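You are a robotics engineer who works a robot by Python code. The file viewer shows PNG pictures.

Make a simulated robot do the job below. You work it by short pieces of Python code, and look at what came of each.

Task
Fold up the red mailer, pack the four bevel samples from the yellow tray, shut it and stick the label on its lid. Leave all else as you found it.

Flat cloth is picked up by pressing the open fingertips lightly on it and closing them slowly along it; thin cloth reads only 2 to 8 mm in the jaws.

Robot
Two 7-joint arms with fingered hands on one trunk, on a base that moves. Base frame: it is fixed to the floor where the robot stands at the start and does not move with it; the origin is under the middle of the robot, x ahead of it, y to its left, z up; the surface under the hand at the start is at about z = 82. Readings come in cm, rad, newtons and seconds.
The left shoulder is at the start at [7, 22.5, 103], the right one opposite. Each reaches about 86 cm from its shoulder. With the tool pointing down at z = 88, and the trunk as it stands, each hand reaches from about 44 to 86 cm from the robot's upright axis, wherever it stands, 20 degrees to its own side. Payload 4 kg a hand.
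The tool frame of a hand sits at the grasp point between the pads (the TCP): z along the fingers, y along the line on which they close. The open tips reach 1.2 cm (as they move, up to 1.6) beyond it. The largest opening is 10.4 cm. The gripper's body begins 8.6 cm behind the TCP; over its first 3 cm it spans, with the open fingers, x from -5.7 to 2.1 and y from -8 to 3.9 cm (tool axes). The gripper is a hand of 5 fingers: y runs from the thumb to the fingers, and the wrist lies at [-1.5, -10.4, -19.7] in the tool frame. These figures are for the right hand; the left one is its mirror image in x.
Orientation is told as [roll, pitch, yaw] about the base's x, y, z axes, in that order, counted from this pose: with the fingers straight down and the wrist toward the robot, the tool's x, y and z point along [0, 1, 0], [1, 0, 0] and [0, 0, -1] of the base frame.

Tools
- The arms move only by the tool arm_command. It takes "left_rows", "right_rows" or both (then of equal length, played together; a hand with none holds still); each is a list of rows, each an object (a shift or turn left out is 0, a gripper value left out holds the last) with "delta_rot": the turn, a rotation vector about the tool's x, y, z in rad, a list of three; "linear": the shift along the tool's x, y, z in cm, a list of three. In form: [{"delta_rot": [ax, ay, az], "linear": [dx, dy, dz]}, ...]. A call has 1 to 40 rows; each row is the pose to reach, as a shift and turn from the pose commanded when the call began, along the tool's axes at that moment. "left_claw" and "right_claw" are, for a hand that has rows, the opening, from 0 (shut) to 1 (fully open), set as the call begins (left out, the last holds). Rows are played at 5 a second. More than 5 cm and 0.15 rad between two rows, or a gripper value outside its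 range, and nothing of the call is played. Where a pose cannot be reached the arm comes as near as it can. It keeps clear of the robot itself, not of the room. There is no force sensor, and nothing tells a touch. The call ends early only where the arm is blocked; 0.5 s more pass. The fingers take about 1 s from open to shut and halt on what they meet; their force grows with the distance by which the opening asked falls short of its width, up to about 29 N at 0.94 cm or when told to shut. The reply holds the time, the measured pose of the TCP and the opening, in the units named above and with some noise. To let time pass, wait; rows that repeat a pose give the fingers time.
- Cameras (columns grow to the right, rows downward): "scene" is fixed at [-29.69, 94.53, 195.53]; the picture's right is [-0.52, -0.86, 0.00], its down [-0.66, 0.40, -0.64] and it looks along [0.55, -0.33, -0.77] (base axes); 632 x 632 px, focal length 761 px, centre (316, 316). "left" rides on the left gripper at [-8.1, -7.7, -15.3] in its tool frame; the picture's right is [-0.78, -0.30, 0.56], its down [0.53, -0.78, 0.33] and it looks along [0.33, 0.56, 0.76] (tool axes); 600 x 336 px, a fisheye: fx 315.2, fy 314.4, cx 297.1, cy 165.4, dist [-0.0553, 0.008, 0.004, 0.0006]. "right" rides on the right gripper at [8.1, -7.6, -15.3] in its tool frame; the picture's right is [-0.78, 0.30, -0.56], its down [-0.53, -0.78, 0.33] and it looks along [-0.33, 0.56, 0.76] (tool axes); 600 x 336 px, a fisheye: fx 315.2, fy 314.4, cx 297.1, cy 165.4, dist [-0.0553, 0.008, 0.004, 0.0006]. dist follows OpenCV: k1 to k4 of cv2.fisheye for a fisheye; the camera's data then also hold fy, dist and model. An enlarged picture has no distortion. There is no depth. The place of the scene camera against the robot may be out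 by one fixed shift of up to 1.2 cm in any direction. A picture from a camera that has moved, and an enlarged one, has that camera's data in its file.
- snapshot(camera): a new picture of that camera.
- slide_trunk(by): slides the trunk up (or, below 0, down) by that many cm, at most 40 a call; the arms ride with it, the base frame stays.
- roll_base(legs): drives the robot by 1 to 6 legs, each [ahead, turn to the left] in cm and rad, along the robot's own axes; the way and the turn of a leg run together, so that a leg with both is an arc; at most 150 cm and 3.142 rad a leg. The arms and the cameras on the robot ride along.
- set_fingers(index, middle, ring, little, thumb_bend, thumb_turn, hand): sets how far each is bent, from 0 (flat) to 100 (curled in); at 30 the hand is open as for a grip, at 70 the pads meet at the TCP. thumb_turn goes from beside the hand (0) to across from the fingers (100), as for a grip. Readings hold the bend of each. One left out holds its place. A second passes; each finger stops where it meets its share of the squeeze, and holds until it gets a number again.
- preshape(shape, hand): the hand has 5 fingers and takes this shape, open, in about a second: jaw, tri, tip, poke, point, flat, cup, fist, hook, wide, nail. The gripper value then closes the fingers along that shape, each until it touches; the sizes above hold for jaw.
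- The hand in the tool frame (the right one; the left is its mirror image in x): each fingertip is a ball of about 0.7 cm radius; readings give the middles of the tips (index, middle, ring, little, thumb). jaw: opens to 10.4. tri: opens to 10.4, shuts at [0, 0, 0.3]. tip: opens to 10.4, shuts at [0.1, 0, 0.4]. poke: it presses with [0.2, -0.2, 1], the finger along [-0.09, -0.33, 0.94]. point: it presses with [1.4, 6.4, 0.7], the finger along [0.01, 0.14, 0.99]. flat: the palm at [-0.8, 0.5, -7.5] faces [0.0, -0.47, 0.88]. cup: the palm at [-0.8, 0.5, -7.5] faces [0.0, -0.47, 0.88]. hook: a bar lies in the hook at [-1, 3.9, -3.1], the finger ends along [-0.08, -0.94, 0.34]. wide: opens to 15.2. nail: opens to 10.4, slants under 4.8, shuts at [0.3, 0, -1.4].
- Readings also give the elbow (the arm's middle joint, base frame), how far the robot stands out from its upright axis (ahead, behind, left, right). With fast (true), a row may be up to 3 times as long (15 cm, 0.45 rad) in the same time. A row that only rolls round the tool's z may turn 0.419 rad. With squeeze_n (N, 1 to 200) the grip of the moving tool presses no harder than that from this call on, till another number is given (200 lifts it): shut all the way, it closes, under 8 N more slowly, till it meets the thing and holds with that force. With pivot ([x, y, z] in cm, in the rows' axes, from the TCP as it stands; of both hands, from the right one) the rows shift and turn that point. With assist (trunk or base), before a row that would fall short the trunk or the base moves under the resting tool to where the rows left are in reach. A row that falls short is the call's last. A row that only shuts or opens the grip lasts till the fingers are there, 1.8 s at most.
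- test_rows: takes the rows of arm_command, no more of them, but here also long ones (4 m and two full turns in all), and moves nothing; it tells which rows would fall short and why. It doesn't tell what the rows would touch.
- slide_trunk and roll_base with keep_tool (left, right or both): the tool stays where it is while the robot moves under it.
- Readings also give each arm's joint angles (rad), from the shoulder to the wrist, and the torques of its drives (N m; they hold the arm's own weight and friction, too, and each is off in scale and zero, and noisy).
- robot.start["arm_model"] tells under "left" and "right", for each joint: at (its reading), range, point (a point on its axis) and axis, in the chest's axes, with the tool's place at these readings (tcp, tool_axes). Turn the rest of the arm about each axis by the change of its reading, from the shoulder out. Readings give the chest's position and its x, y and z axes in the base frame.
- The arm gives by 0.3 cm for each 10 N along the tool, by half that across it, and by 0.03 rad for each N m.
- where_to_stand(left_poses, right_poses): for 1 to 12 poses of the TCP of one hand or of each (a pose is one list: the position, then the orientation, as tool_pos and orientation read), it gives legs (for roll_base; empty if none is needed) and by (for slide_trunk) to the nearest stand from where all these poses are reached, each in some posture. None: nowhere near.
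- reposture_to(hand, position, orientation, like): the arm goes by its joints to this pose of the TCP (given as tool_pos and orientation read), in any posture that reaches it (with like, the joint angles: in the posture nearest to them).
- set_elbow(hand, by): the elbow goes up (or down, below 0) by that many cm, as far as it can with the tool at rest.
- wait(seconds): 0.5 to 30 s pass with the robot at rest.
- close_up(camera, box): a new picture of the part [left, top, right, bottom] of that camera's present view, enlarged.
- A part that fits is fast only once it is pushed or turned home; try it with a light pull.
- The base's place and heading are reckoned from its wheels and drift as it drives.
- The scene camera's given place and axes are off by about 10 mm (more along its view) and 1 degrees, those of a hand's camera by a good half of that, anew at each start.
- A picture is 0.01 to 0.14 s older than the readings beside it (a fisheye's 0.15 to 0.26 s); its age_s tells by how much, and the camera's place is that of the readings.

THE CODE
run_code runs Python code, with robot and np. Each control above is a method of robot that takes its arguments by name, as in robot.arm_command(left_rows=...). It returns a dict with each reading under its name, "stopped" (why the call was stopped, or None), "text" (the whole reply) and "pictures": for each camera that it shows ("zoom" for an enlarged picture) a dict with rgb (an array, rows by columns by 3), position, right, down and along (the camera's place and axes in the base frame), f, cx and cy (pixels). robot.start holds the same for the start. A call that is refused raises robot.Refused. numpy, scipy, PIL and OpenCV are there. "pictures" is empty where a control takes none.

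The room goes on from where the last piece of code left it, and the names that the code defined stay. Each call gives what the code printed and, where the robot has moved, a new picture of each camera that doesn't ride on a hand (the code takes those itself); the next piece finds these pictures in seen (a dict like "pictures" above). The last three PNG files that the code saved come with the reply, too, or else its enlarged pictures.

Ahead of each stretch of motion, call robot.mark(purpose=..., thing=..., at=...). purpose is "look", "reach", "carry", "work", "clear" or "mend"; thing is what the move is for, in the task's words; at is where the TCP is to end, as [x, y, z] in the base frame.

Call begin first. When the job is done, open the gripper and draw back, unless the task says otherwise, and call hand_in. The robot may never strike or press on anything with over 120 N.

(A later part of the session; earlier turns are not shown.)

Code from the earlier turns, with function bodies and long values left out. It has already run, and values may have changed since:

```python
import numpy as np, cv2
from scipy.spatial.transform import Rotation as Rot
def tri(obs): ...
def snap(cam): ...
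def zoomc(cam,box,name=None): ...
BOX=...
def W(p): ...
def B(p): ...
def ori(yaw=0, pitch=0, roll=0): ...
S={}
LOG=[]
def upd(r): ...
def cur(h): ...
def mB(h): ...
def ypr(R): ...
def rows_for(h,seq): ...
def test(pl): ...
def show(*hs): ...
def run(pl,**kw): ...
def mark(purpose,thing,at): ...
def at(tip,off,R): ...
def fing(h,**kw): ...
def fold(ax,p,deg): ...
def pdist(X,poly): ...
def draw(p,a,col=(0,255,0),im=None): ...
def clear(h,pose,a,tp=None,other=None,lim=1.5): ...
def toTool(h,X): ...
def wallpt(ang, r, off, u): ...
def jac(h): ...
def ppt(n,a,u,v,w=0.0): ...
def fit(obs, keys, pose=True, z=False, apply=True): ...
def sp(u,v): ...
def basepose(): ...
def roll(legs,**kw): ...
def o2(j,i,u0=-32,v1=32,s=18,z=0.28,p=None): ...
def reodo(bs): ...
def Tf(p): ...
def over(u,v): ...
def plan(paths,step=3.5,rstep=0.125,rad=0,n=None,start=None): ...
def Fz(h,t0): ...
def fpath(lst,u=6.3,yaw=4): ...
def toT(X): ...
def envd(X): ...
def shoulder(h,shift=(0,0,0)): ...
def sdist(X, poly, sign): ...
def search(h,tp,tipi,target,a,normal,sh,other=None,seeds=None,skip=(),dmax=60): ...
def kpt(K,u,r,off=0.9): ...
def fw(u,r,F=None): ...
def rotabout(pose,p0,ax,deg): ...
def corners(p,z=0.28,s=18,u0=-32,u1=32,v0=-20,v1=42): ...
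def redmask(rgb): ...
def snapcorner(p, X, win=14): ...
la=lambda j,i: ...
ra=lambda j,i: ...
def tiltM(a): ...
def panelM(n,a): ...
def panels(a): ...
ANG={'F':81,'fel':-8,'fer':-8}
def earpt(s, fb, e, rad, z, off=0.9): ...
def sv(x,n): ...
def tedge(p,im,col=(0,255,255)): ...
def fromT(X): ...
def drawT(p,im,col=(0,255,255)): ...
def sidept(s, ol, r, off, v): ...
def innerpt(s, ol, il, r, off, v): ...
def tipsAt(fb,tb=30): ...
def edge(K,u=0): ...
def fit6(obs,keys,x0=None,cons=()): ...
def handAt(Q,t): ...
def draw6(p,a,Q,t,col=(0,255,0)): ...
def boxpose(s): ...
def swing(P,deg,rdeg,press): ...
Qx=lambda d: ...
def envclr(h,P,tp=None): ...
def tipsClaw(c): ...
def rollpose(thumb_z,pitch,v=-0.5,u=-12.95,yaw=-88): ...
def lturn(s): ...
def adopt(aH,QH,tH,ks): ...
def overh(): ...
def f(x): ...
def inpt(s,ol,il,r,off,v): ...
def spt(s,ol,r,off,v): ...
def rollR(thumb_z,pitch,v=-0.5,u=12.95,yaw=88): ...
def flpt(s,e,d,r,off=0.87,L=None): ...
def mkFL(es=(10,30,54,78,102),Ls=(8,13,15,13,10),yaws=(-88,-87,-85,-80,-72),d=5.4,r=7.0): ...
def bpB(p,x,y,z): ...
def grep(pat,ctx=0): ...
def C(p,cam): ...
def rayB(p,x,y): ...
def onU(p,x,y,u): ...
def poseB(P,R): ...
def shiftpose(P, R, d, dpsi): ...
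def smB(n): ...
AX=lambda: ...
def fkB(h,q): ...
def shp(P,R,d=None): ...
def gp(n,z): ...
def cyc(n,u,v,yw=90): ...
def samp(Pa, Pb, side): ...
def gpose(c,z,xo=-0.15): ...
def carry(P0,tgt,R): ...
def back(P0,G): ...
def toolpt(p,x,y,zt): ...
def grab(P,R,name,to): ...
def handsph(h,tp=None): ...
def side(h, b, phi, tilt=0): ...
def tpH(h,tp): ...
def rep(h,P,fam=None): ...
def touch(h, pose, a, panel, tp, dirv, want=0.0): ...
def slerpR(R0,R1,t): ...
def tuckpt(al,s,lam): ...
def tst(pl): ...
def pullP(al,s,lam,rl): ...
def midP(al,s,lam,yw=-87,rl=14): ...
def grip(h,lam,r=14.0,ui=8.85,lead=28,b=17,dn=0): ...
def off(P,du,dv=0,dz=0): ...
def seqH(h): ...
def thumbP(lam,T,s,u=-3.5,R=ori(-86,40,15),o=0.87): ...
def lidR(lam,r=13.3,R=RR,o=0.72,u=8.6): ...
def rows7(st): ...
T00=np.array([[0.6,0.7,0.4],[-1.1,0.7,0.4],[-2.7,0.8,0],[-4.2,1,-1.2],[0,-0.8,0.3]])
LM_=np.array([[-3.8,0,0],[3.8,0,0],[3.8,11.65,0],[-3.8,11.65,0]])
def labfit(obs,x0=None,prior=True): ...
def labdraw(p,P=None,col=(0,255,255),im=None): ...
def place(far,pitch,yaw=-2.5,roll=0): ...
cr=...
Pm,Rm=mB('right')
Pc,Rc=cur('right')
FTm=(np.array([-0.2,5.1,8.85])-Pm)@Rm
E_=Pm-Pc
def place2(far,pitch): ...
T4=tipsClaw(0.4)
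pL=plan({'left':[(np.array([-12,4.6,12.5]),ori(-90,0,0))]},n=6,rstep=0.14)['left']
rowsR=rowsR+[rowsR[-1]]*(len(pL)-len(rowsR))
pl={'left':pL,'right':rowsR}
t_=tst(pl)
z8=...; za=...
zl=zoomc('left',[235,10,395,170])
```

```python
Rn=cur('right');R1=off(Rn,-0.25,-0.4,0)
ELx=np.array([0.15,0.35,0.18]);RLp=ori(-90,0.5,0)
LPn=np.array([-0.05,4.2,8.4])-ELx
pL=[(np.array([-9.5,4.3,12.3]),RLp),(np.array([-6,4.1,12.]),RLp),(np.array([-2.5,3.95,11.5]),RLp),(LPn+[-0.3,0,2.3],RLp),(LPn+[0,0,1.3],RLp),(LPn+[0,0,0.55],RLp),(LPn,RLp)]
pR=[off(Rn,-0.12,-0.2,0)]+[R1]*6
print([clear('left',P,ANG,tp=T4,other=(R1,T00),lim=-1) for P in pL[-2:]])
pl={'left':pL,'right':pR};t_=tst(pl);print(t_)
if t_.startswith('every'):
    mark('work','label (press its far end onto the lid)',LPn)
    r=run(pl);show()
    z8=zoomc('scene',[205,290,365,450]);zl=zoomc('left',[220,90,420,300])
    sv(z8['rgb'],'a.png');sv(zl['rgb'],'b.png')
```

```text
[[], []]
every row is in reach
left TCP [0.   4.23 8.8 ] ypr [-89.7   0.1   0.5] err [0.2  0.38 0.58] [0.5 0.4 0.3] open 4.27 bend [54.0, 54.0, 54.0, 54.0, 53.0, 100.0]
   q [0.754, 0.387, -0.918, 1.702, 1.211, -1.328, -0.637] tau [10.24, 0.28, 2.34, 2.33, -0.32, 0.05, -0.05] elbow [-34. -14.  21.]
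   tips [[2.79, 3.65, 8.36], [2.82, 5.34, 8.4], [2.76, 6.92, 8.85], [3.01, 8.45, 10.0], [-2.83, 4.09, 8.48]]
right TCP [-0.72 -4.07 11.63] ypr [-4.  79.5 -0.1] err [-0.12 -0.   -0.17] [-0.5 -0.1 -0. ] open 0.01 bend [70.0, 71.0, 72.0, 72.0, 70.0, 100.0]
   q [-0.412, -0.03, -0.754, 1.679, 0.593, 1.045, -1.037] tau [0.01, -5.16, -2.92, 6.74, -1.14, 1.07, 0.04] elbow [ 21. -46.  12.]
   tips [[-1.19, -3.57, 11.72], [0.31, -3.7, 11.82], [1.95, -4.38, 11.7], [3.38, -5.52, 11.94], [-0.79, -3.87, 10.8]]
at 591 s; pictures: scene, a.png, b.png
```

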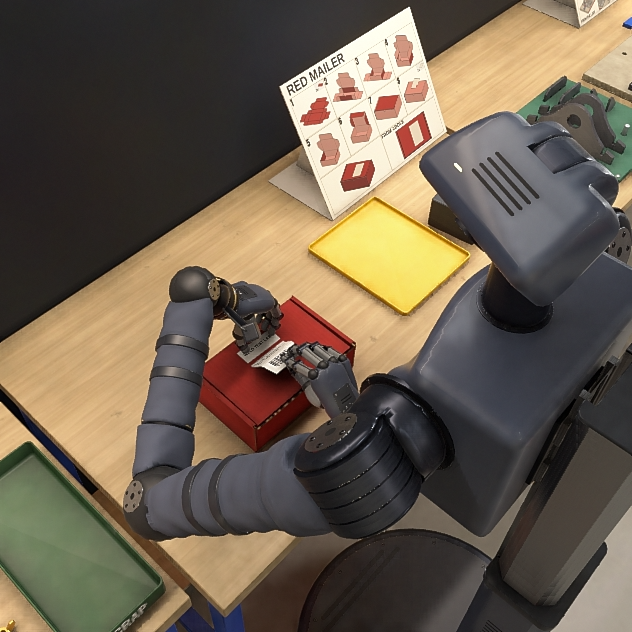

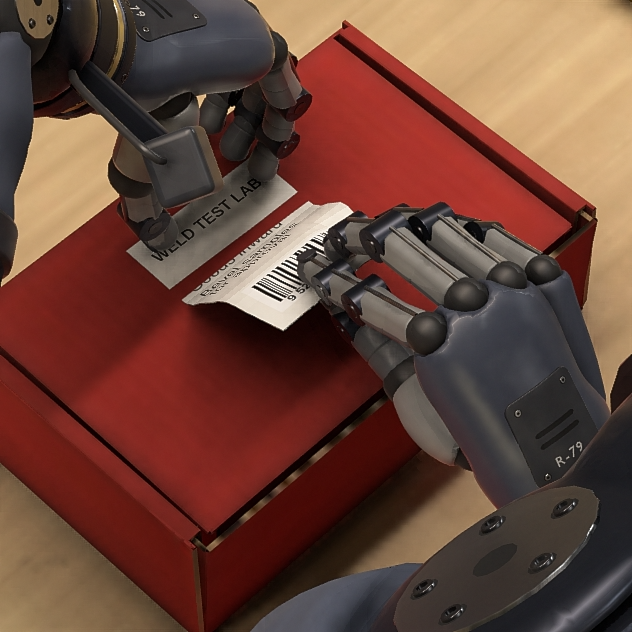

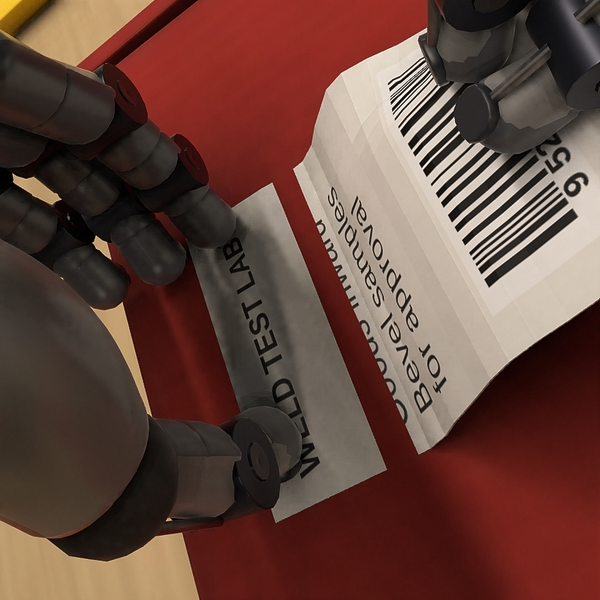

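```python
Rn=cur('right')
mark('clear','label',Rn[0]+[4,-9,3])
r=run({'right':[off(Rn,0,0,0.3),off(Rn,0,0,0.5),off(Rn,0,-0.8,0.9),off(Rn,0.1,-2.2,1.4),off(Rn,0.5,-4,2.0),off(Rn,1.5,-5.3,2.5)]},right_claw=0.16,squeeze_n=200);show()
z8=zoomc('scene',[205,290,365,450]);zl=zoomc('left',[220,90,440,300])
sv(z8['rgb'],'a.png');sv(zl['rgb'],'b.png')
```

```text
left TCP [0.15 4.33 8.76] ypr [-89.7   0.1   0.6] err [0.35 0.48 0.54] [0.6 0.4 0.3] open 4.29 bend [54.0, 54.0, 54.0, 54.0, 54.0, 100.0]
   q [0.752, 0.387, -0.918, 1.702, 1.213, -1.326, -0.641] tau [10.27, 1.04, 2.92, 2.31, -0.22, -0.05, -0.06] elbow [-33. -14.  21.]
   tips [[3.01, 3.76, 8.45], [2.98, 5.45, 8.37], [2.91, 7.02, 8.82], [3.16, 8.55, 9.97], [-2.65, 4.45, 8.42]]
right TCP [ 0.89 -9.58 13.97] ypr [-3.9 79.7 -0. ] err [-0.02 -0.22 -0.33] [-0.3  0.   0.1] open 2.01 bend [64.0, 64.0, 64.0, 63.0, 61.0, 100.0]
   q [-0.564, 0.044, -0.801, 1.836, 0.546, 1.07, -1.068] tau [-2.3, -4.12, -3.13, 6.23, -0.82, 0.62, -0.01] elbow [ 24. -51.  14.]
   tips [[0.32, -8.87, 15.41], [2.03, -9.08, 15.45], [3.66, -9.5, 15.53], [5.14, -10.74, 15.97], [0.94, -9.74, 12.3]]
at 593 s; pictures: scene, a.png, b.png
```

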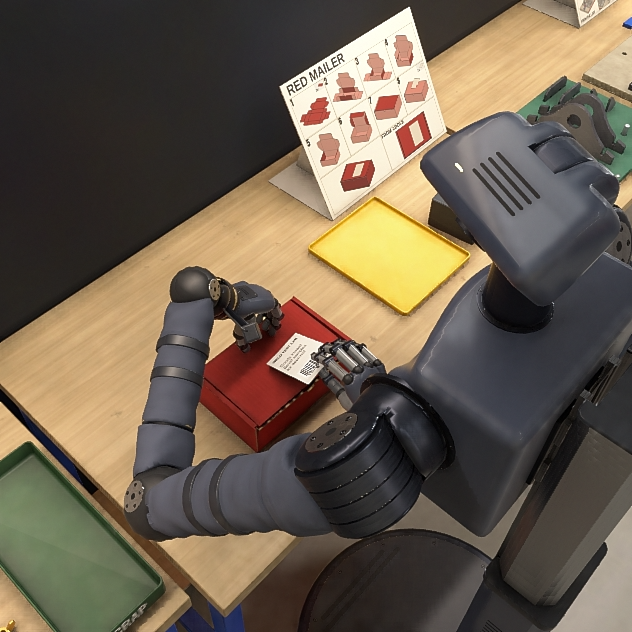

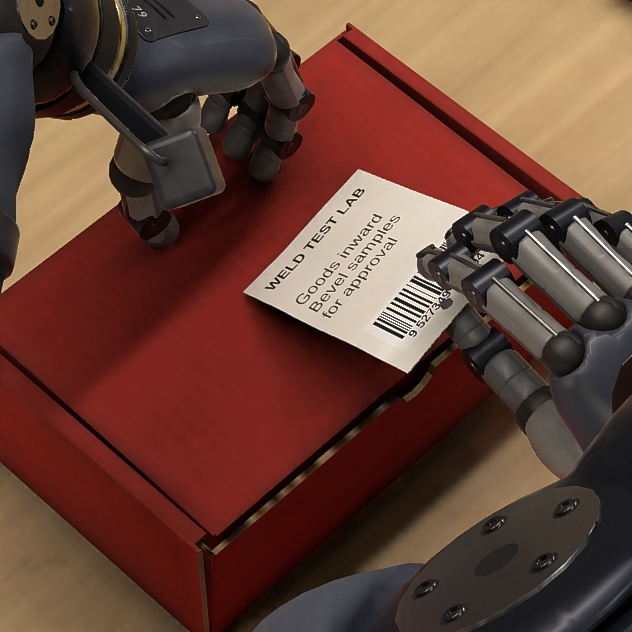

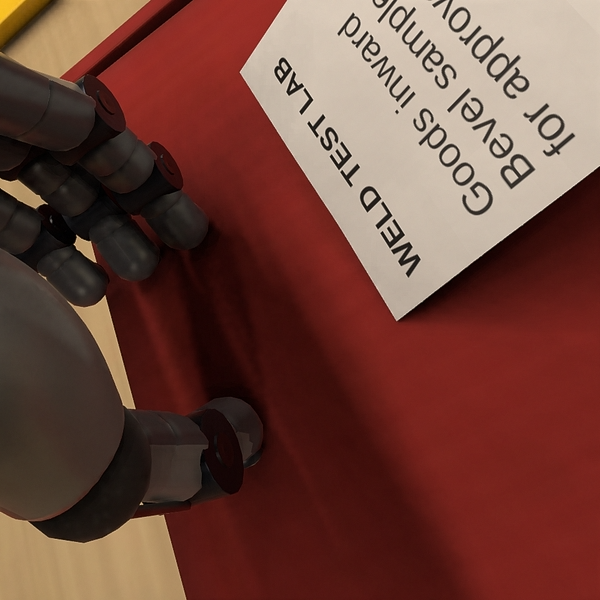

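```python
za=zoomc('right',[130,130,390,336]);sv(za['rgb'],'a.png')
zl=zoomc('left',[270,0,500,220]);sv(zl['rgb'],'b.png')
z9=zoomc('scene',[255,315,365,425]);sv(z9['rgb'],'c.png')
for L_ in LOG[-4:]: print(L_['time_s'],L_['right_opening'],L_['right_bend'])
```

```text
587.6 0.01 [70.0, 71.0, 72.0, 72.0, 70.0, 100.0]
589.3 0.01 [70.0, 71.0, 72.0, 72.0, 70.0, 100.0]
591.2 0.01 [70.0, 71.0, 72.0, 72.0, 70.0, 100.0]
593.0 2.01 [64.0, 64.0, 64.0, 63.0, 61.0, 100.0]
at 593 s; pictures: a.png, b.png, c.png
```

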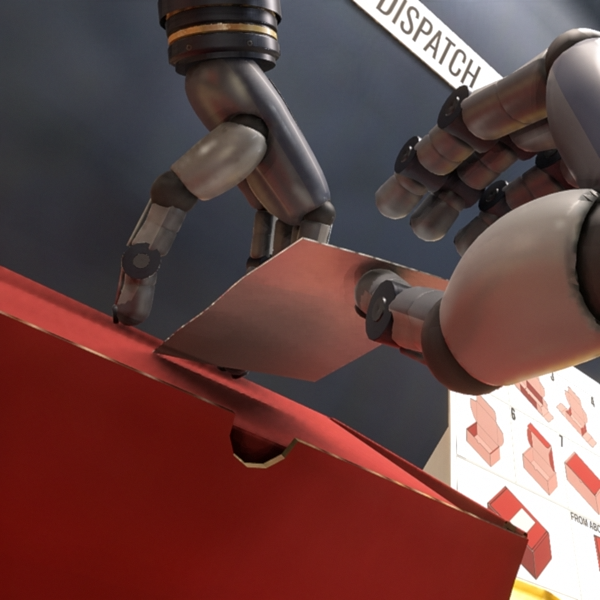

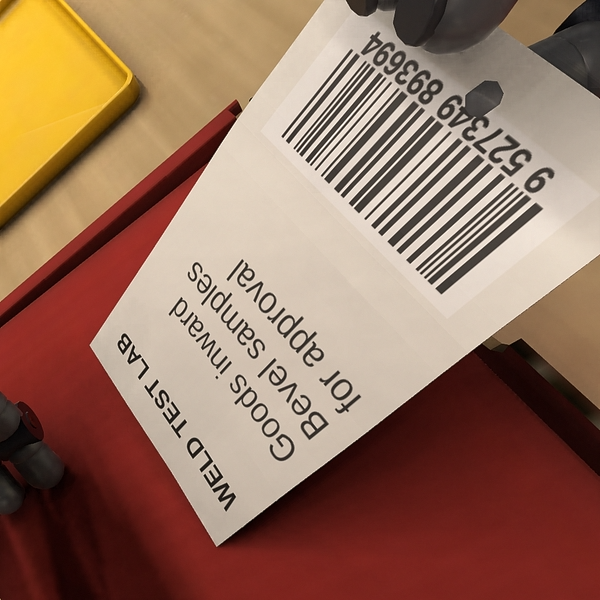

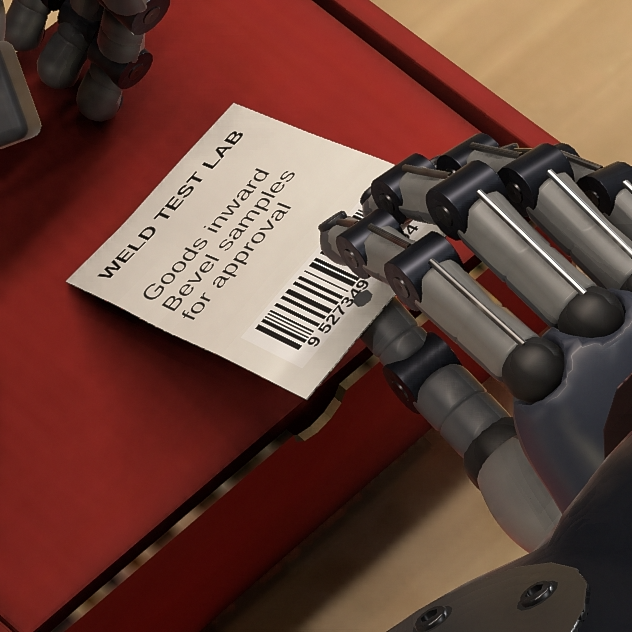

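```python
upd(robot.wait(seconds=1.0));show('right')
za=zoomc('right',[130,130,390,336]);sv(za['rgb'],'a.png')
zl=zoomc('left',[270,0,500,220]);sv(zl['rgb'],'b.png')
z9=zoomc('scene',[255,315,365,425]);sv(z9['rgb'],'c.png')
```

```text
right TCP [ 1.11 -9.66 14.15] ypr [-3.9 79.7 -0. ] err [ 0.2  -0.3  -0.15] [-0.3  0.   0.1] open 1.95 bend [64.0, 64.0, 64.0, 63.0, 62.0, 100.0]
   q [-0.565, 0.047, -0.801, 1.838, 0.546, 1.07, -1.068] tau [-2.61, -3.51, -3.21, 5.6, -0.73, 0.48, 0.04] elbow [ 24. -51.  14.]
   tips [[0.53, -8.95, 15.59], [2.24, -9.17, 15.63], [3.88, -9.58, 15.71], [5.36, -10.82, 16.15], [1.17, -9.7, 12.22]]
at 594 s; pictures: scene, a.png, b.png, c.png
```

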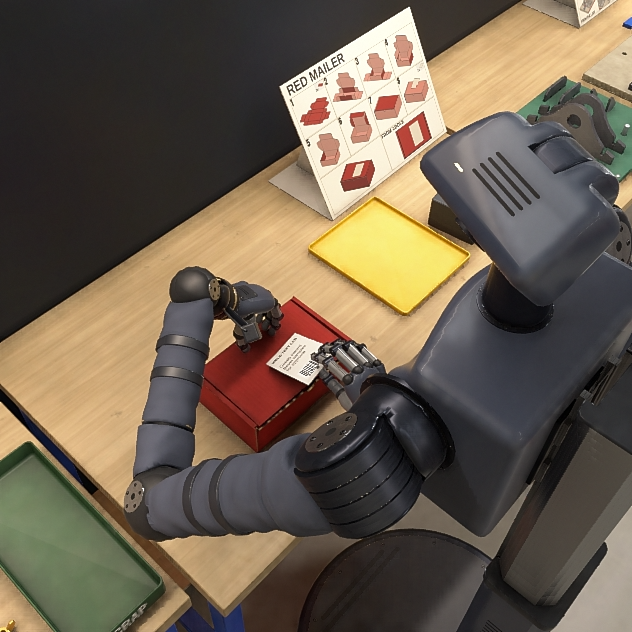

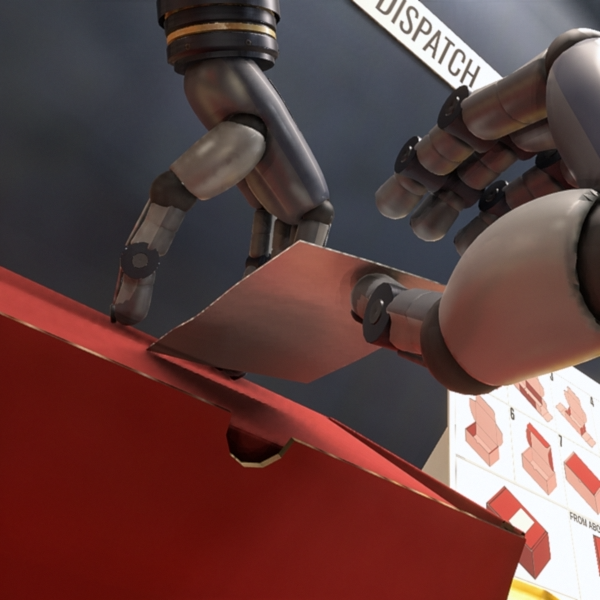

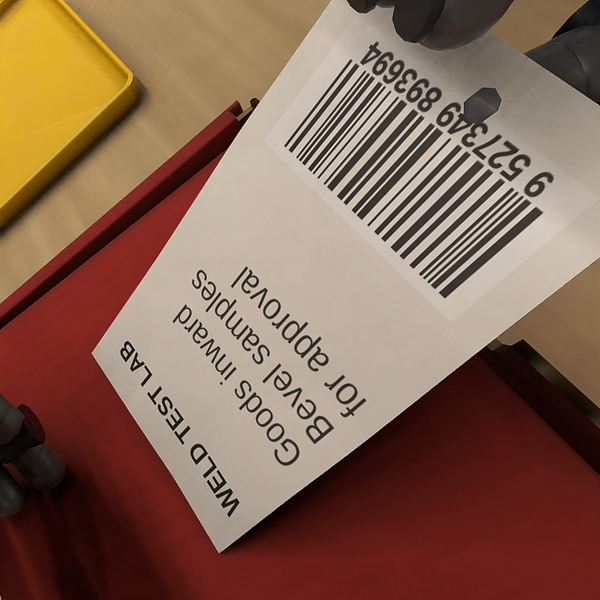

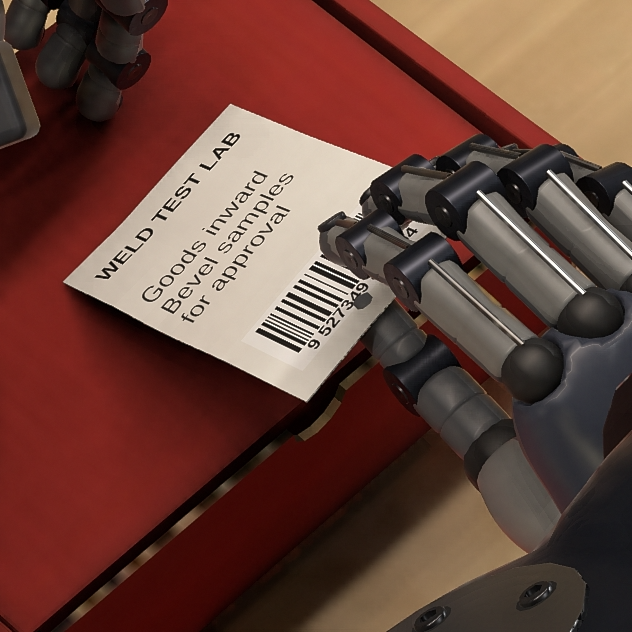

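```python
cr={'FL':[(z9,64,282),(zl,220,553),(za,148,350)],'FR':[(z9,231,105),(zl,92,354),(za,307,383)],'NL':[(z9,306,402),(za,299,241)]}
Q={k:B(tri(o_)) for k,o_ in cr.items()}
for k in Q: print(k,Q[k].round(2))
print(np.linalg.norm(Q['FL']-Q['FR']),np.linalg.norm(Q['FL']-Q['NL']))
LP,LR=labfit([(z9,3,64,282),(zl,3,220,553),(za,3,148,350),(z9,2,231,105),(zl,2,92,354),(za,2,307,383),(z9,0,306,402),(za,0,299,241)],prior=False)
Pm,Rm=mB('right')
print((Pm+(LP+LM_@LR.T)@Rm.T).round(2))
print('tilt/roll/yaw',Rot.from_matrix(Rm@LR).as_euler('xyz',degrees=True).round(1))
print('tips in label frame',((np.array(S['right_fingertips'])-LP)@LR).round(2))
z8=zoomc('scene',[175,270,385,460]);sv(draw(z8,ANG),'a.png')
```

```text
FL [-1.98  0.04  7.8 ]
FR [5.42 0.46 9.2 ]
NL [ -2.41 -10.15  12.61]
7.5363185184113215 11.276248752489801
res [ 0.04  0.1  -0.16  0.21  0.02  0.06  0.07  0.06 -0.1   0.11  0.15  0.01  0.1   0.1   0.05 -0.11]
[[ -2.48 -10.35  12.7 ]
 [  4.96 -10.01  14.18]
 [  5.49   0.49   9.17]
 [ -1.96   0.16   7.68]]
tilt/roll/yaw [-26.  -11.2   2.6]
tips in label frame [[-0.22  0.14  2.57]
 [ 1.46  0.01  2.17]
 [ 3.06 -0.32  1.74]
 [ 4.54 -1.56  1.31]
 [-0.29  0.95 -0.86]]
at 594 s; pictures: a.png
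```

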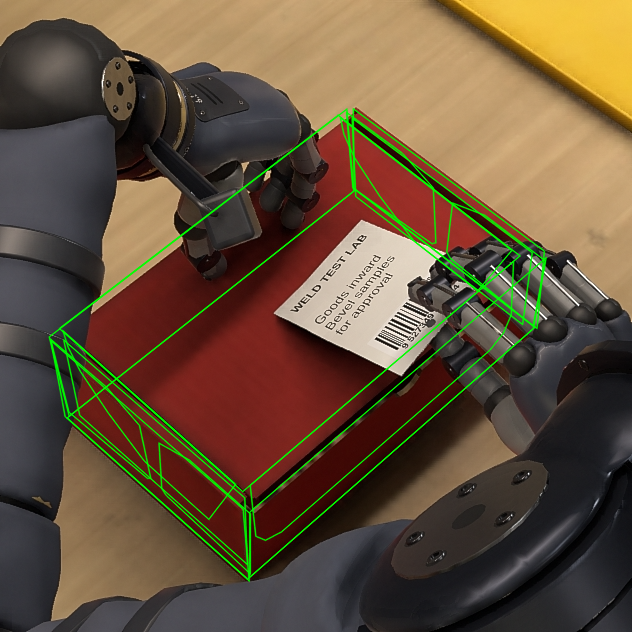

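```python
Pm,Rm=mB('right');Pc,Rc=cur('right');E_=np.array([-0.08,-0.1,-0.1])
FTm=LP+LR@np.array([0,11.65,0])
def place3(far,tilt,yw=0):
    Rl=Rot.from_euler('xz',[-tilt,yw],degrees=True).as_matrix();R=Rl@LR.T
    return (np.array(far,float)-R@FTm-E_,R)
T16=np.array(S['right_fingertips'])
P1=place3([-0.05,5.9,7.8],24);print(P1[0].round(1),np.round(ypr(P1[1]),1),clear('right',P1,ANG,tp=T16,lim=2.5))
pR=[off((Pc,Rc),0,0,0.5),place3([1.3,1.0,9.8],25.5,1.5),place3([0.7,3.0,9.9],25,0.7),place3([0.2,4.8,9.6],24.5),place3([-0.05,5.7,9.0],24),place3([-0.05,5.9,8.3],24),P1,P1]
Ln=cur('left')
pL=[off(Ln,0,0,1.5),off(Ln,-1,0.2,3.6),off(Ln,-4,0.5,4.4),off(Ln,-7.5,0.6,4.4),off(Ln,-10,0.6,4.3),off(Ln,-11,0.6,4.2)];pL+=[pL[-1]]*2
pl={'left':pL,'right':pR};t_=tst(pl);print(t_,[round(float(Rot.from_matrix(a_[1].T@b_[1]).magnitude()),2) for a_,b_ in zip(pR,pR[1:])])
```

```text
[ 0.1 -4.1 13.4] [-6.2 80.5 11.4] [('F', 'thumb', 1.9), ('L', 'thumbT', 2.5)]
every row is in reach [0.2, 0.02, 0.02, 0.01, 0.0, 0.0, 0.0]
at 594 s; pictures: scene
```

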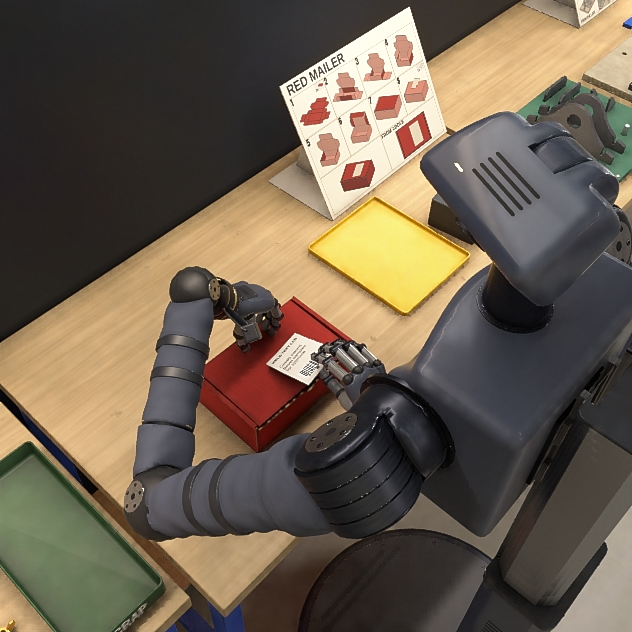

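```python
far0=Pc+Rc@FTm+E_
fars=[far0+[0,0,0.6],[1.4,0.9,9.9],[0.9,2.8,9.9],[0.3,4.6,9.6],[-0.05,5.6,9.0],[-0.05,5.9,8.3],[-0.05,5.9,7.8],[-0.05,5.9,7.8]]
pR=[]
for f_,t in zip(fars,[0.1,0.35,0.65,0.9,1,1,1,1]):
    R=slerpR(Rc,P1[1],t);pR.append((np.array(f_,float)-R@FTm-E_,R))
pl={'left':pL,'right':pR};t_=tst(pl);print(t_)
if t_.startswith('every'):
    mark('mend','label (it clung to the thumb; lay it on the lid again)',P1[0])
    r=run(pl);show()
    z8=zoomc('scene',[205,290,365,450]);za=zoomc('right',[130,130,390,336]);zl=zoomc('left',[235,10,395,170])
    sv(z8['rgb'],'a.png');sv(za['rgb'],'b.png');sv(zl['rgb'],'c.png')
```

```text
every row is in reach
left TCP [-11.05   4.87  12.53] ypr [-89.6   0.3   0.4] err [0.15 0.42 0.11] [0.4 0.2 0.4] open 4.18 bend [54.0, 54.0, 54.0, 54.0, 53.0, 100.0]
   q [0.742, 0.635, -0.761, 1.789, 1.424, -1.417, -0.773] tau [13.45, 1.81, 5.63, 3.74, 0.52, 0.52, 0.1] elbow [-41. -17.  24.]
   tips [[-8.32, 4.26, 12.13], [-8.23, 5.99, 12.14], [-8.3, 7.57, 12.59], [-8.06, 9.1, 13.73], [-13.92, 4.78, 12.25]]
right TCP [ 0.06 -4.17 13.19] ypr [-6.3 80.6 11.2] err [-0.01 -0.02 -0.19] [ 0.2 -0.1 -0.1] open 1.95 bend [64.0, 64.0, 64.0, 63.0, 62.0, 100.0]
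   q [-0.34, -0.007, -0.855, 1.681, 0.75, 1.208, -1.018] tau [-0.46, -4.27, -2.2, 5.8, -0.78, 0.23, -0.05] elbow [ 21. -44.  11.]
   tips [[-0.2, -3.49, 14.74], [1.48, -3.77, 14.44], [3.08, -4.25, 14.18], [4.55, -5.57, 14.29], [-0.26, -4.14, 11.28]]
at 596 s; pictures: scene, a.png, b.png, c.png
```

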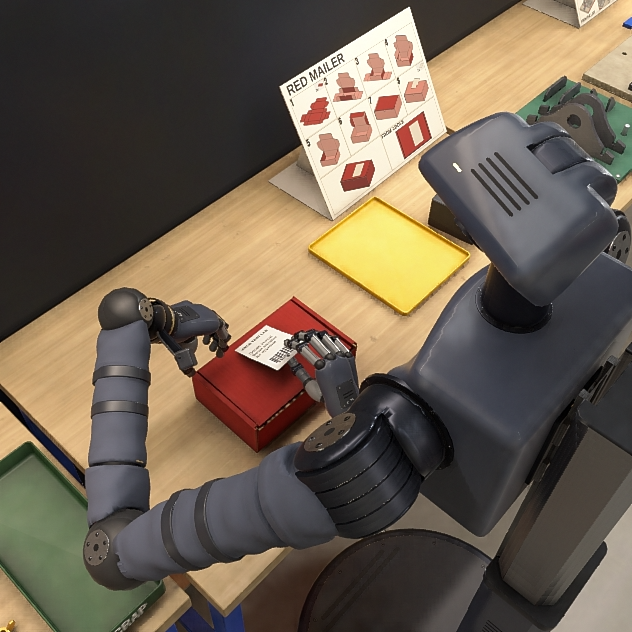

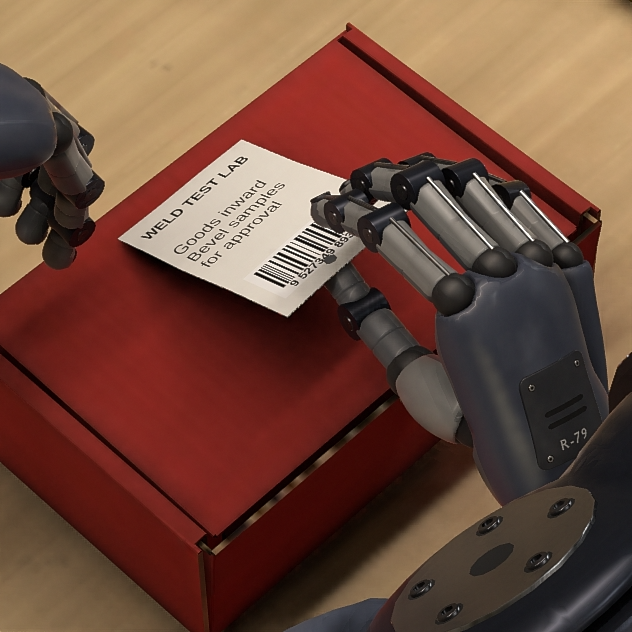

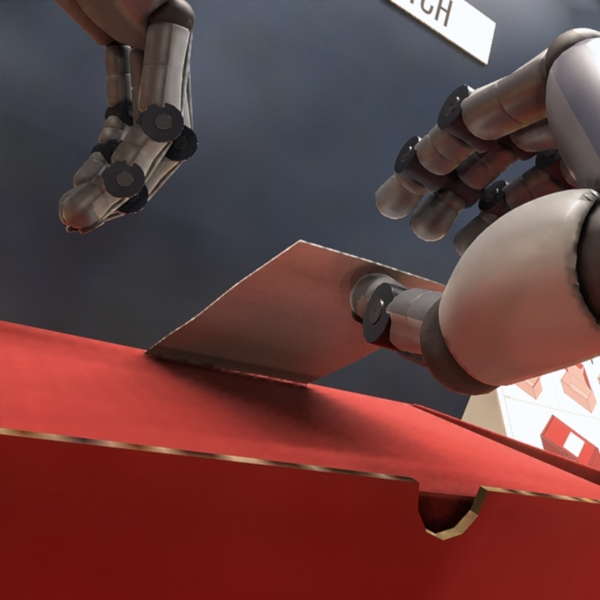

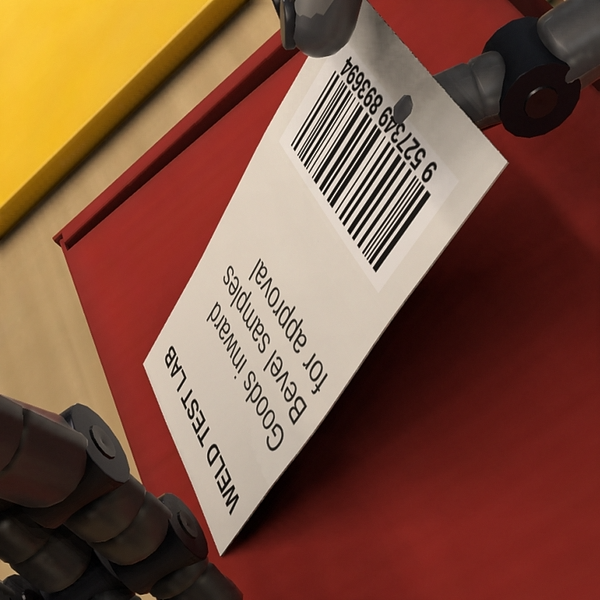

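```python
print('label',[bpB(z8,x,y,7.82)[:2].round(2).tolist() for x,y in[(118,239),(242,140)]],'NL',B(tri([(z8,288,316),(za,299,241)])).round(2))
z8w=zoomc('scene',[175,270,385,460]);sv(z8w['rgb'],'a.png')
print('lid BR',bpB(z8,338,42,7.85).round(2),'wall corner FL top',bpB(z8,199,545,7.95).round(2))
```

```text
label [[-3.73, 6.13], [3.92, 6.25]] NL [-3.63 -4.47 12.34]
lid BR [11.03  7.24  7.85] wall corner FL top [-11.96  -7.68   7.95]
at 596 s; pictures: a.png
```

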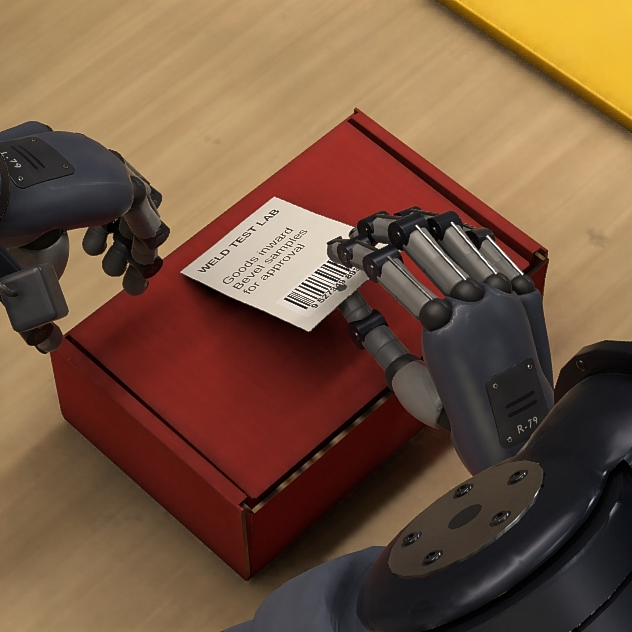

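```python
BOX['O']=W(np.array([0,-0.27,0]))
Pm,Rm=mB('right');Pc,Rc=cur('right');E_=Pm-Pc
NEp=np.array([0.17,-4.41+0.27,12.34]);H0=NEp+3.88*np.array([-0.012,np.cos(np.radians(22)),-np.sin(np.radians(22))]);Ht=(H0-Pm)@Rm;print(H0)
def bow(H,dth):
    R=Rot.from_euler('xz',[-dth,-0.6],degrees=True).as_matrix()@Rc
    return (np.array(H,float)-R@Ht-E_,R)
for dth in(18,22,26,30):
    P=bow([-0.05,-1.94,7.98],dth);Pa=(P[0]+E_,P[1]);print(dth,Pa[0].round(1),np.round(ypr(P[1])),(Pa[0]+T16@Pa[1].T)[[0,4]].round(1).tolist(),clear('right',Pa,ANG,tp=T16,lim=1.5))
PB=bow([-0.05,-1.94,7.98],24)
RLs=ori(-90,-8,-7)
PLs=at(np.array([0,0.9,8.35]),tpH('left',T4)[0],RLs);print((PLs[0]+tpH('left',T4)@RLs.T).round(2),clear('left',PLs,ANG,tp=T4,other=((PB[0]+E_,PB[1]),T16),lim=0.8))
```

```text
[ 0.123 -0.543 10.887]
18 [-0.1 -4.4 11.2] [-10.  62.   9.] [[-0.4, -3.3, 12.5], [-0.5, -5.0, 9.4]] [('F', 'thumbT', 1.0), ('L', 'thumbT', 1.1), ('T', 'thumbT', 1.2)]
22 [-0.1 -4.2 11.4] [-11.  58.   8.] [[-0.4, -3.0, 12.6], [-0.5, -4.9, 9.6]] [('F', 'thumbT', 1.4), ('L', 'thumbT', 1.4)]
26 [-0.1 -3.9 11.5] [-11.  54.   8.] [[-0.4, -2.6, 12.6], [-0.5, -4.7, 9.8]] []
30 [-0.1 -3.7 11.7] [-12.  50.   7.] [[-0.4, -2.3, 12.7], [-0.5, -4.6, 10.0]] []
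[[ 0.    0.9   8.35]
 [ 0.05  2.59  8.13]
 [ 0.15  4.22  8.27]
 [ 0.5   5.91  9.33]
 [-5.4   1.6   9.11]] [('L', 'middleT', -0.3), ('other middleT', 'index', 3.0)]
at 596 s; pictures: none, as the robot has not moved
```

```python
H1=np.array([-0.05,-1.94,7.98])
pR=[bow(H0+(H1-H0)*t,22*t) for t in(0.12,0.32,0.55,0.76,0.92,1,1)]
t_=tst({'right':pR});print(t_)
if t_.startswith('every'):
    r=run({'right':pR});show('right')
    z8=zoomc('scene',[205,290,365,450]);za=zoomc('right',[130,130,390,336]);zl=zoomc('left',[255,20,415,180])
    sv(z8['rgb'],'a.png');sv(za['rgb'],'b.png');sv(zl['rgb'],'c.png')
```

```text
every row is in reach
right TCP [-0.06 -4.13 11.52] ypr [-10.6  58.2   8.2] err [ 0.06  0.03 -0.05] [-0.1 -0.   0. ] open 1.93 bend [64.0, 63.0, 64.0, 63.0, 62.0, 100.0]
   q [-0.422, -0.026, -0.892, 1.909, 1.169, 1.037, -1.463] tau [0.06, -4.8, -2.91, 5.44, -1.0, 0.01, 0.05] elbow [ 21. -47.  13.]
   tips [[-0.3, -2.91, 12.7], [1.37, -3.3, 12.52], [2.97, -3.85, 12.46], [4.43, -5.04, 13.06], [-0.39, -4.82, 9.74]]
at 598 s; pictures: scene, a.png, b.png, c.png
```

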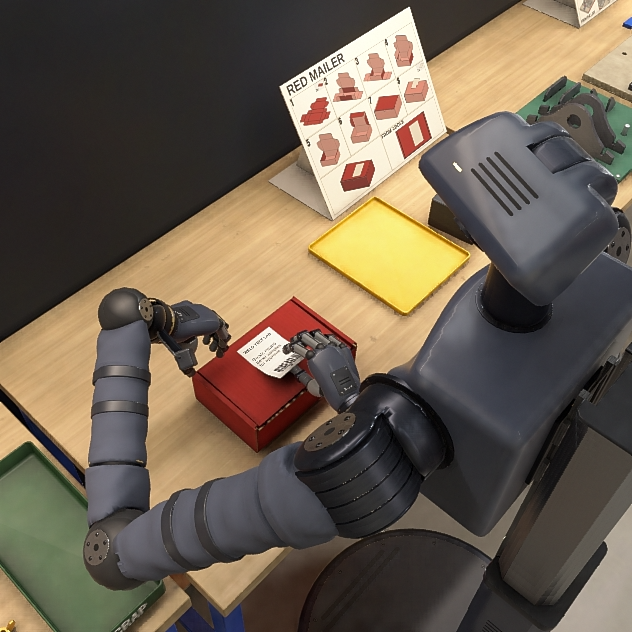

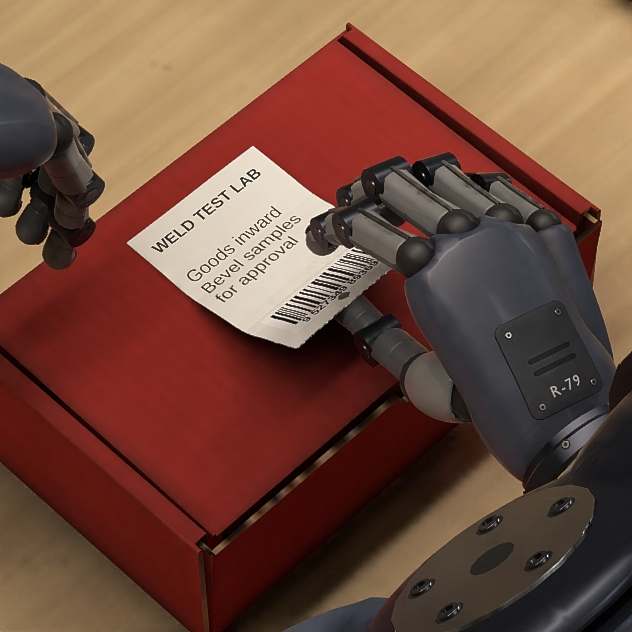

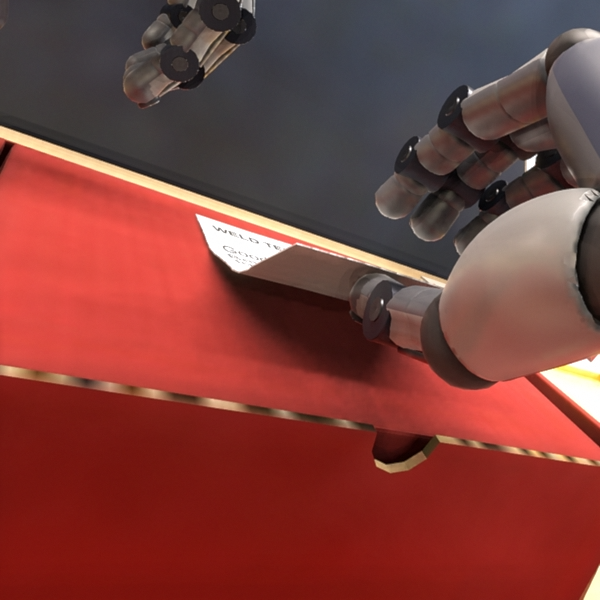

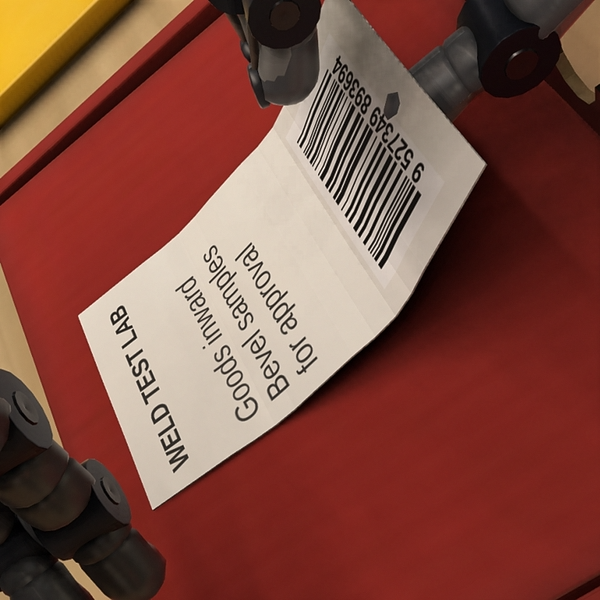

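```python
print('label',[bpB(z8,x,y,7.82)[:2].round(2).tolist() for x,y in[(127,242),(253,147)]])
print('hinge L',B(tri([(z8,251,333),(za,238,272)])).round(2),'NL',B(tri([(z8,297,348),(za,297,243)])).round(2))
print('S+L',B(tri([(z8,127,242),(zl,154,509)])).round(2),B(tri([(z8,253,147),(zl,79,316)])).round(2))
```

```text
label [[-3.57, 6.0], [3.98, 5.88]]
hinge L [-3.57 -1.6   8.33] NL [-3.73 -4.75 10.69]
S+L [-4.03  5.35  8.58] [3.74 5.53 8.15]
at 598 s; pictures: none, as the robot has not moved
```

```python
ELx=np.array([0.15,0.4,0.12])
PLs=at(np.array([0.0,0.8,7.75]),tpH('left',T4)[0],RLs);PLs=(PLs[0]-ELx,PLs[1])
Rn=cur('right')
pL=[(np.array([-9.5,3.8,12.3]),ori(-90,-2,-2)),(np.array([-6.5,2.4,12.]),ori(-90,-5,-5)),off(PLs,-0.8,0.3,3.3),off(PLs,0,0,2.1),off(PLs,0,0,1.2),off(PLs,0,0,0.5),PLs,PLs,PLs]
pR=[off(Rn,-0.05,0,-0.15),off(Rn,-0.1,-0.03,-0.3)]+[off(Rn,-0.1,-0.05,-0.45)]*7
pl={'left':pL,'right':pR};t_=tst(pl);print(t_)
if t_.startswith('every'):
    tau0=np.array(S['left_joint torques'])
    mark('work','label (press it onto the lid)',PLs[0])
    r=run(pl);show()
    z8=zoomc('scene',[205,290,365,450]);za=zoomc('right',[130,130,390,336]);zl=zoomc('left',[220,90,440,300])
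    sv(z8['rgb'],'a.png');sv(za['rgb'],'b.png');sv(zl['rgb'],'c.png')
```

```text
every row is in reach
left TCP [-2.36  1.36  9.26] ypr [-89.9  -7.4  -6.4] err [0.41 0.27 0.9 ] [ 0.6 -0.6  0.2] open 4.27 bend [53.0, 55.0, 54.0, 54.0, 53.0, 100.0]
   q [0.796, 0.41, -0.955, 1.737, 1.26, -1.482, -0.531] tau [11.17, 2.17, 3.14, 1.34, -0.96, -0.29, 0.04] elbow [-34. -13.  22.]
   tips [[0.48, 0.71, 8.61], [0.22, 2.4, 8.38], [0.54, 4.09, 8.62], [0.79, 5.65, 9.54], [-5.24, 1.3, 9.37]]
right TCP [-0.21 -4.36 11.05] ypr [-10.6  58.4   8.2] err [ 0.01 -0.16 -0.07] [ 0. -0.  0.] open 1.8 bend [64.0, 63.0, 64.0, 63.0, 63.0, 100.0]
   q [-0.419, -0.026, -0.89, 1.892, 1.164, 1.044, -1.447] tau [-0.82, -4.95, -2.4, 6.28, -1.03, 0.14, -0.1] elbow [ 21. -47.  12.]
   tips [[-0.45, -3.15, 12.23], [1.22, -3.54, 12.05], [2.82, -4.1, 11.99], [4.29, -5.29, 12.58], [-0.54, -5.04, 9.42]]
at 601 s; pictures: scene, a.png, b.png, c.png
```

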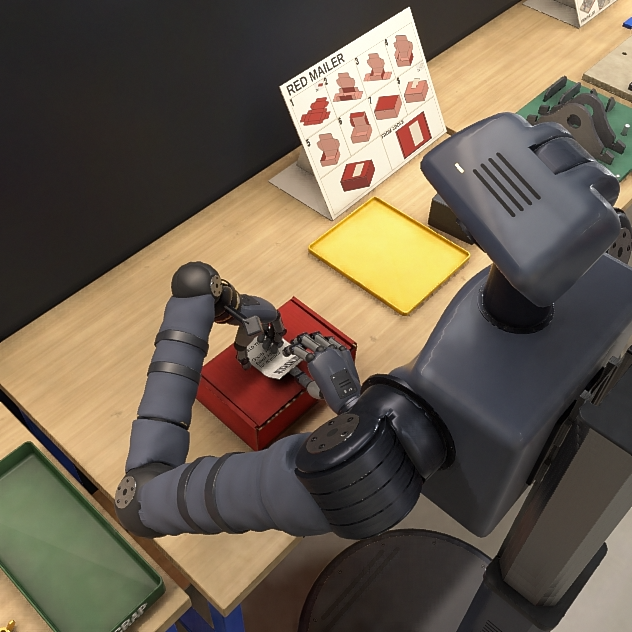

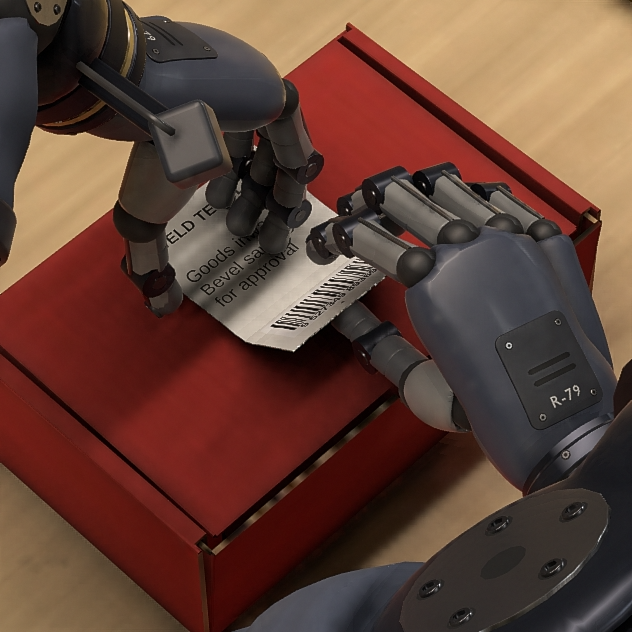

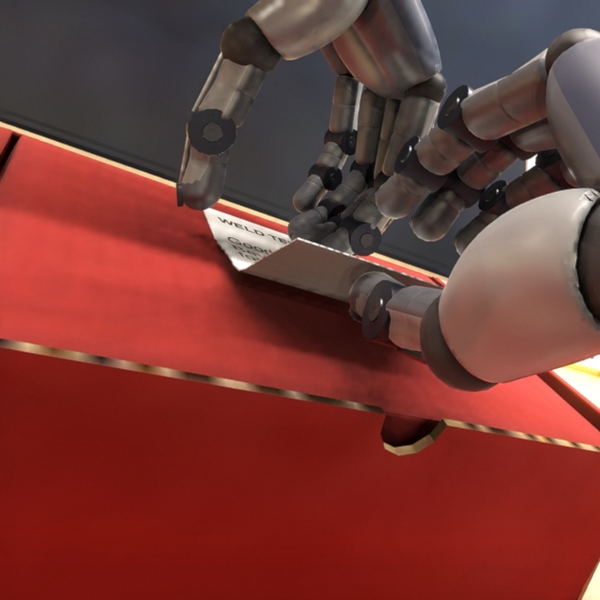

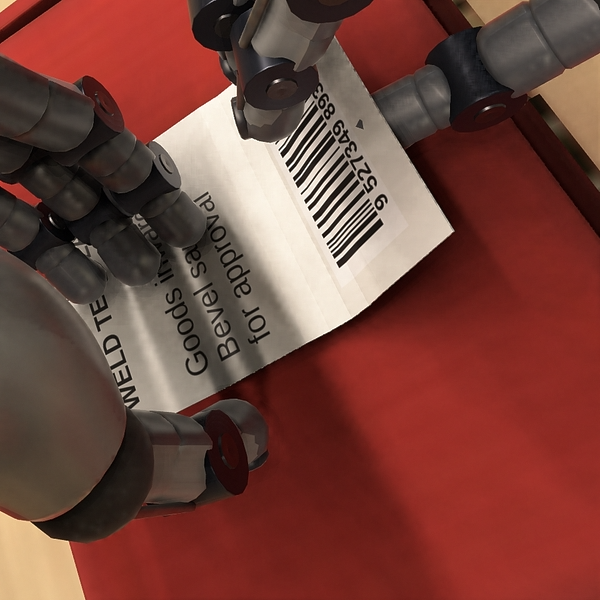

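```python
Ln=cur('left');mt=tpH('left',T4)[1];tipM=Ln[0]+Ln[1]@mt
pL=[at(tipM+[0,0,-0.05*i],mt,ori(-90,-8,r_)) for i,r_ in enumerate((-3,1,4,4))]
Rn=cur('right')
pR=[Rn]*4+[off(Rn,0,-0.3,0),off(Rn,0,-0.65,0),off(Rn,0,-1.0,0.0)];pL+=[pL[-1]]*3
pl={'left':pL,'right':pR};t_=tst(pl);print(t_)
if t_.startswith('every'):
    mark('clear','label (peel the thumb off it)',pR[-1][0])
    r=run(pl);show()
    z8=zoomc('scene',[205,290,365,450]);za=zoomc('right',[130,130,390,336]);zl=zoomc('left',[220,90,440,300])
    sv(z8['rgb'],'a.png');sv(za['rgb'],'b.png');sv(zl['rgb'],'c.png')
```

```text
every row is in reach
left TCP [-2.28  1.01  9.08] ypr [-89.9  -6.8   4.4] err [0.49 0.08 1.07] [ 0.4 -1.2  0.1] open 4.3 bend [55.0, 52.0, 54.0, 54.0, 53.0, 100.0]
   q [0.749, 0.466, -0.981, 1.897, 1.096, -1.389, -0.503] tau [7.92, 3.11, 1.32, -0.63, -1.2, -0.99, -0.2] elbow [-36. -14.  21.]
   tips [[0.38, 0.45, 8.29], [0.66, 2.15, 8.37], [0.62, 3.8, 8.98], [0.86, 5.17, 10.19], [-5.16, 0.93, 9.15]]
right TCP [-0.17 -5.51 10.99] ypr [-10.6  58.4   8.2] err [ 0.05 -0.3  -0.13] [ 0.  -0.1 -0. ] open 1.57 bend [64.0, 63.0, 64.0, 63.0, 65.0, 100.0]
   q [-0.438, -0.017, -0.904, 1.895, 1.147, 1.058, -1.436] tau [-0.4, -4.5, -2.39, 5.62, -0.92, -0.04, 0.09] elbow [ 21. -47.  13.]
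   tips [[-0.41, -4.29, 12.17], [1.26, -4.68, 11.99], [2.85, -5.24, 11.93], [4.32, -6.43, 12.53], [-0.48, -6.04, 9.45]]
at 604 s; pictures: scene, a.png, b.png, c.png
```

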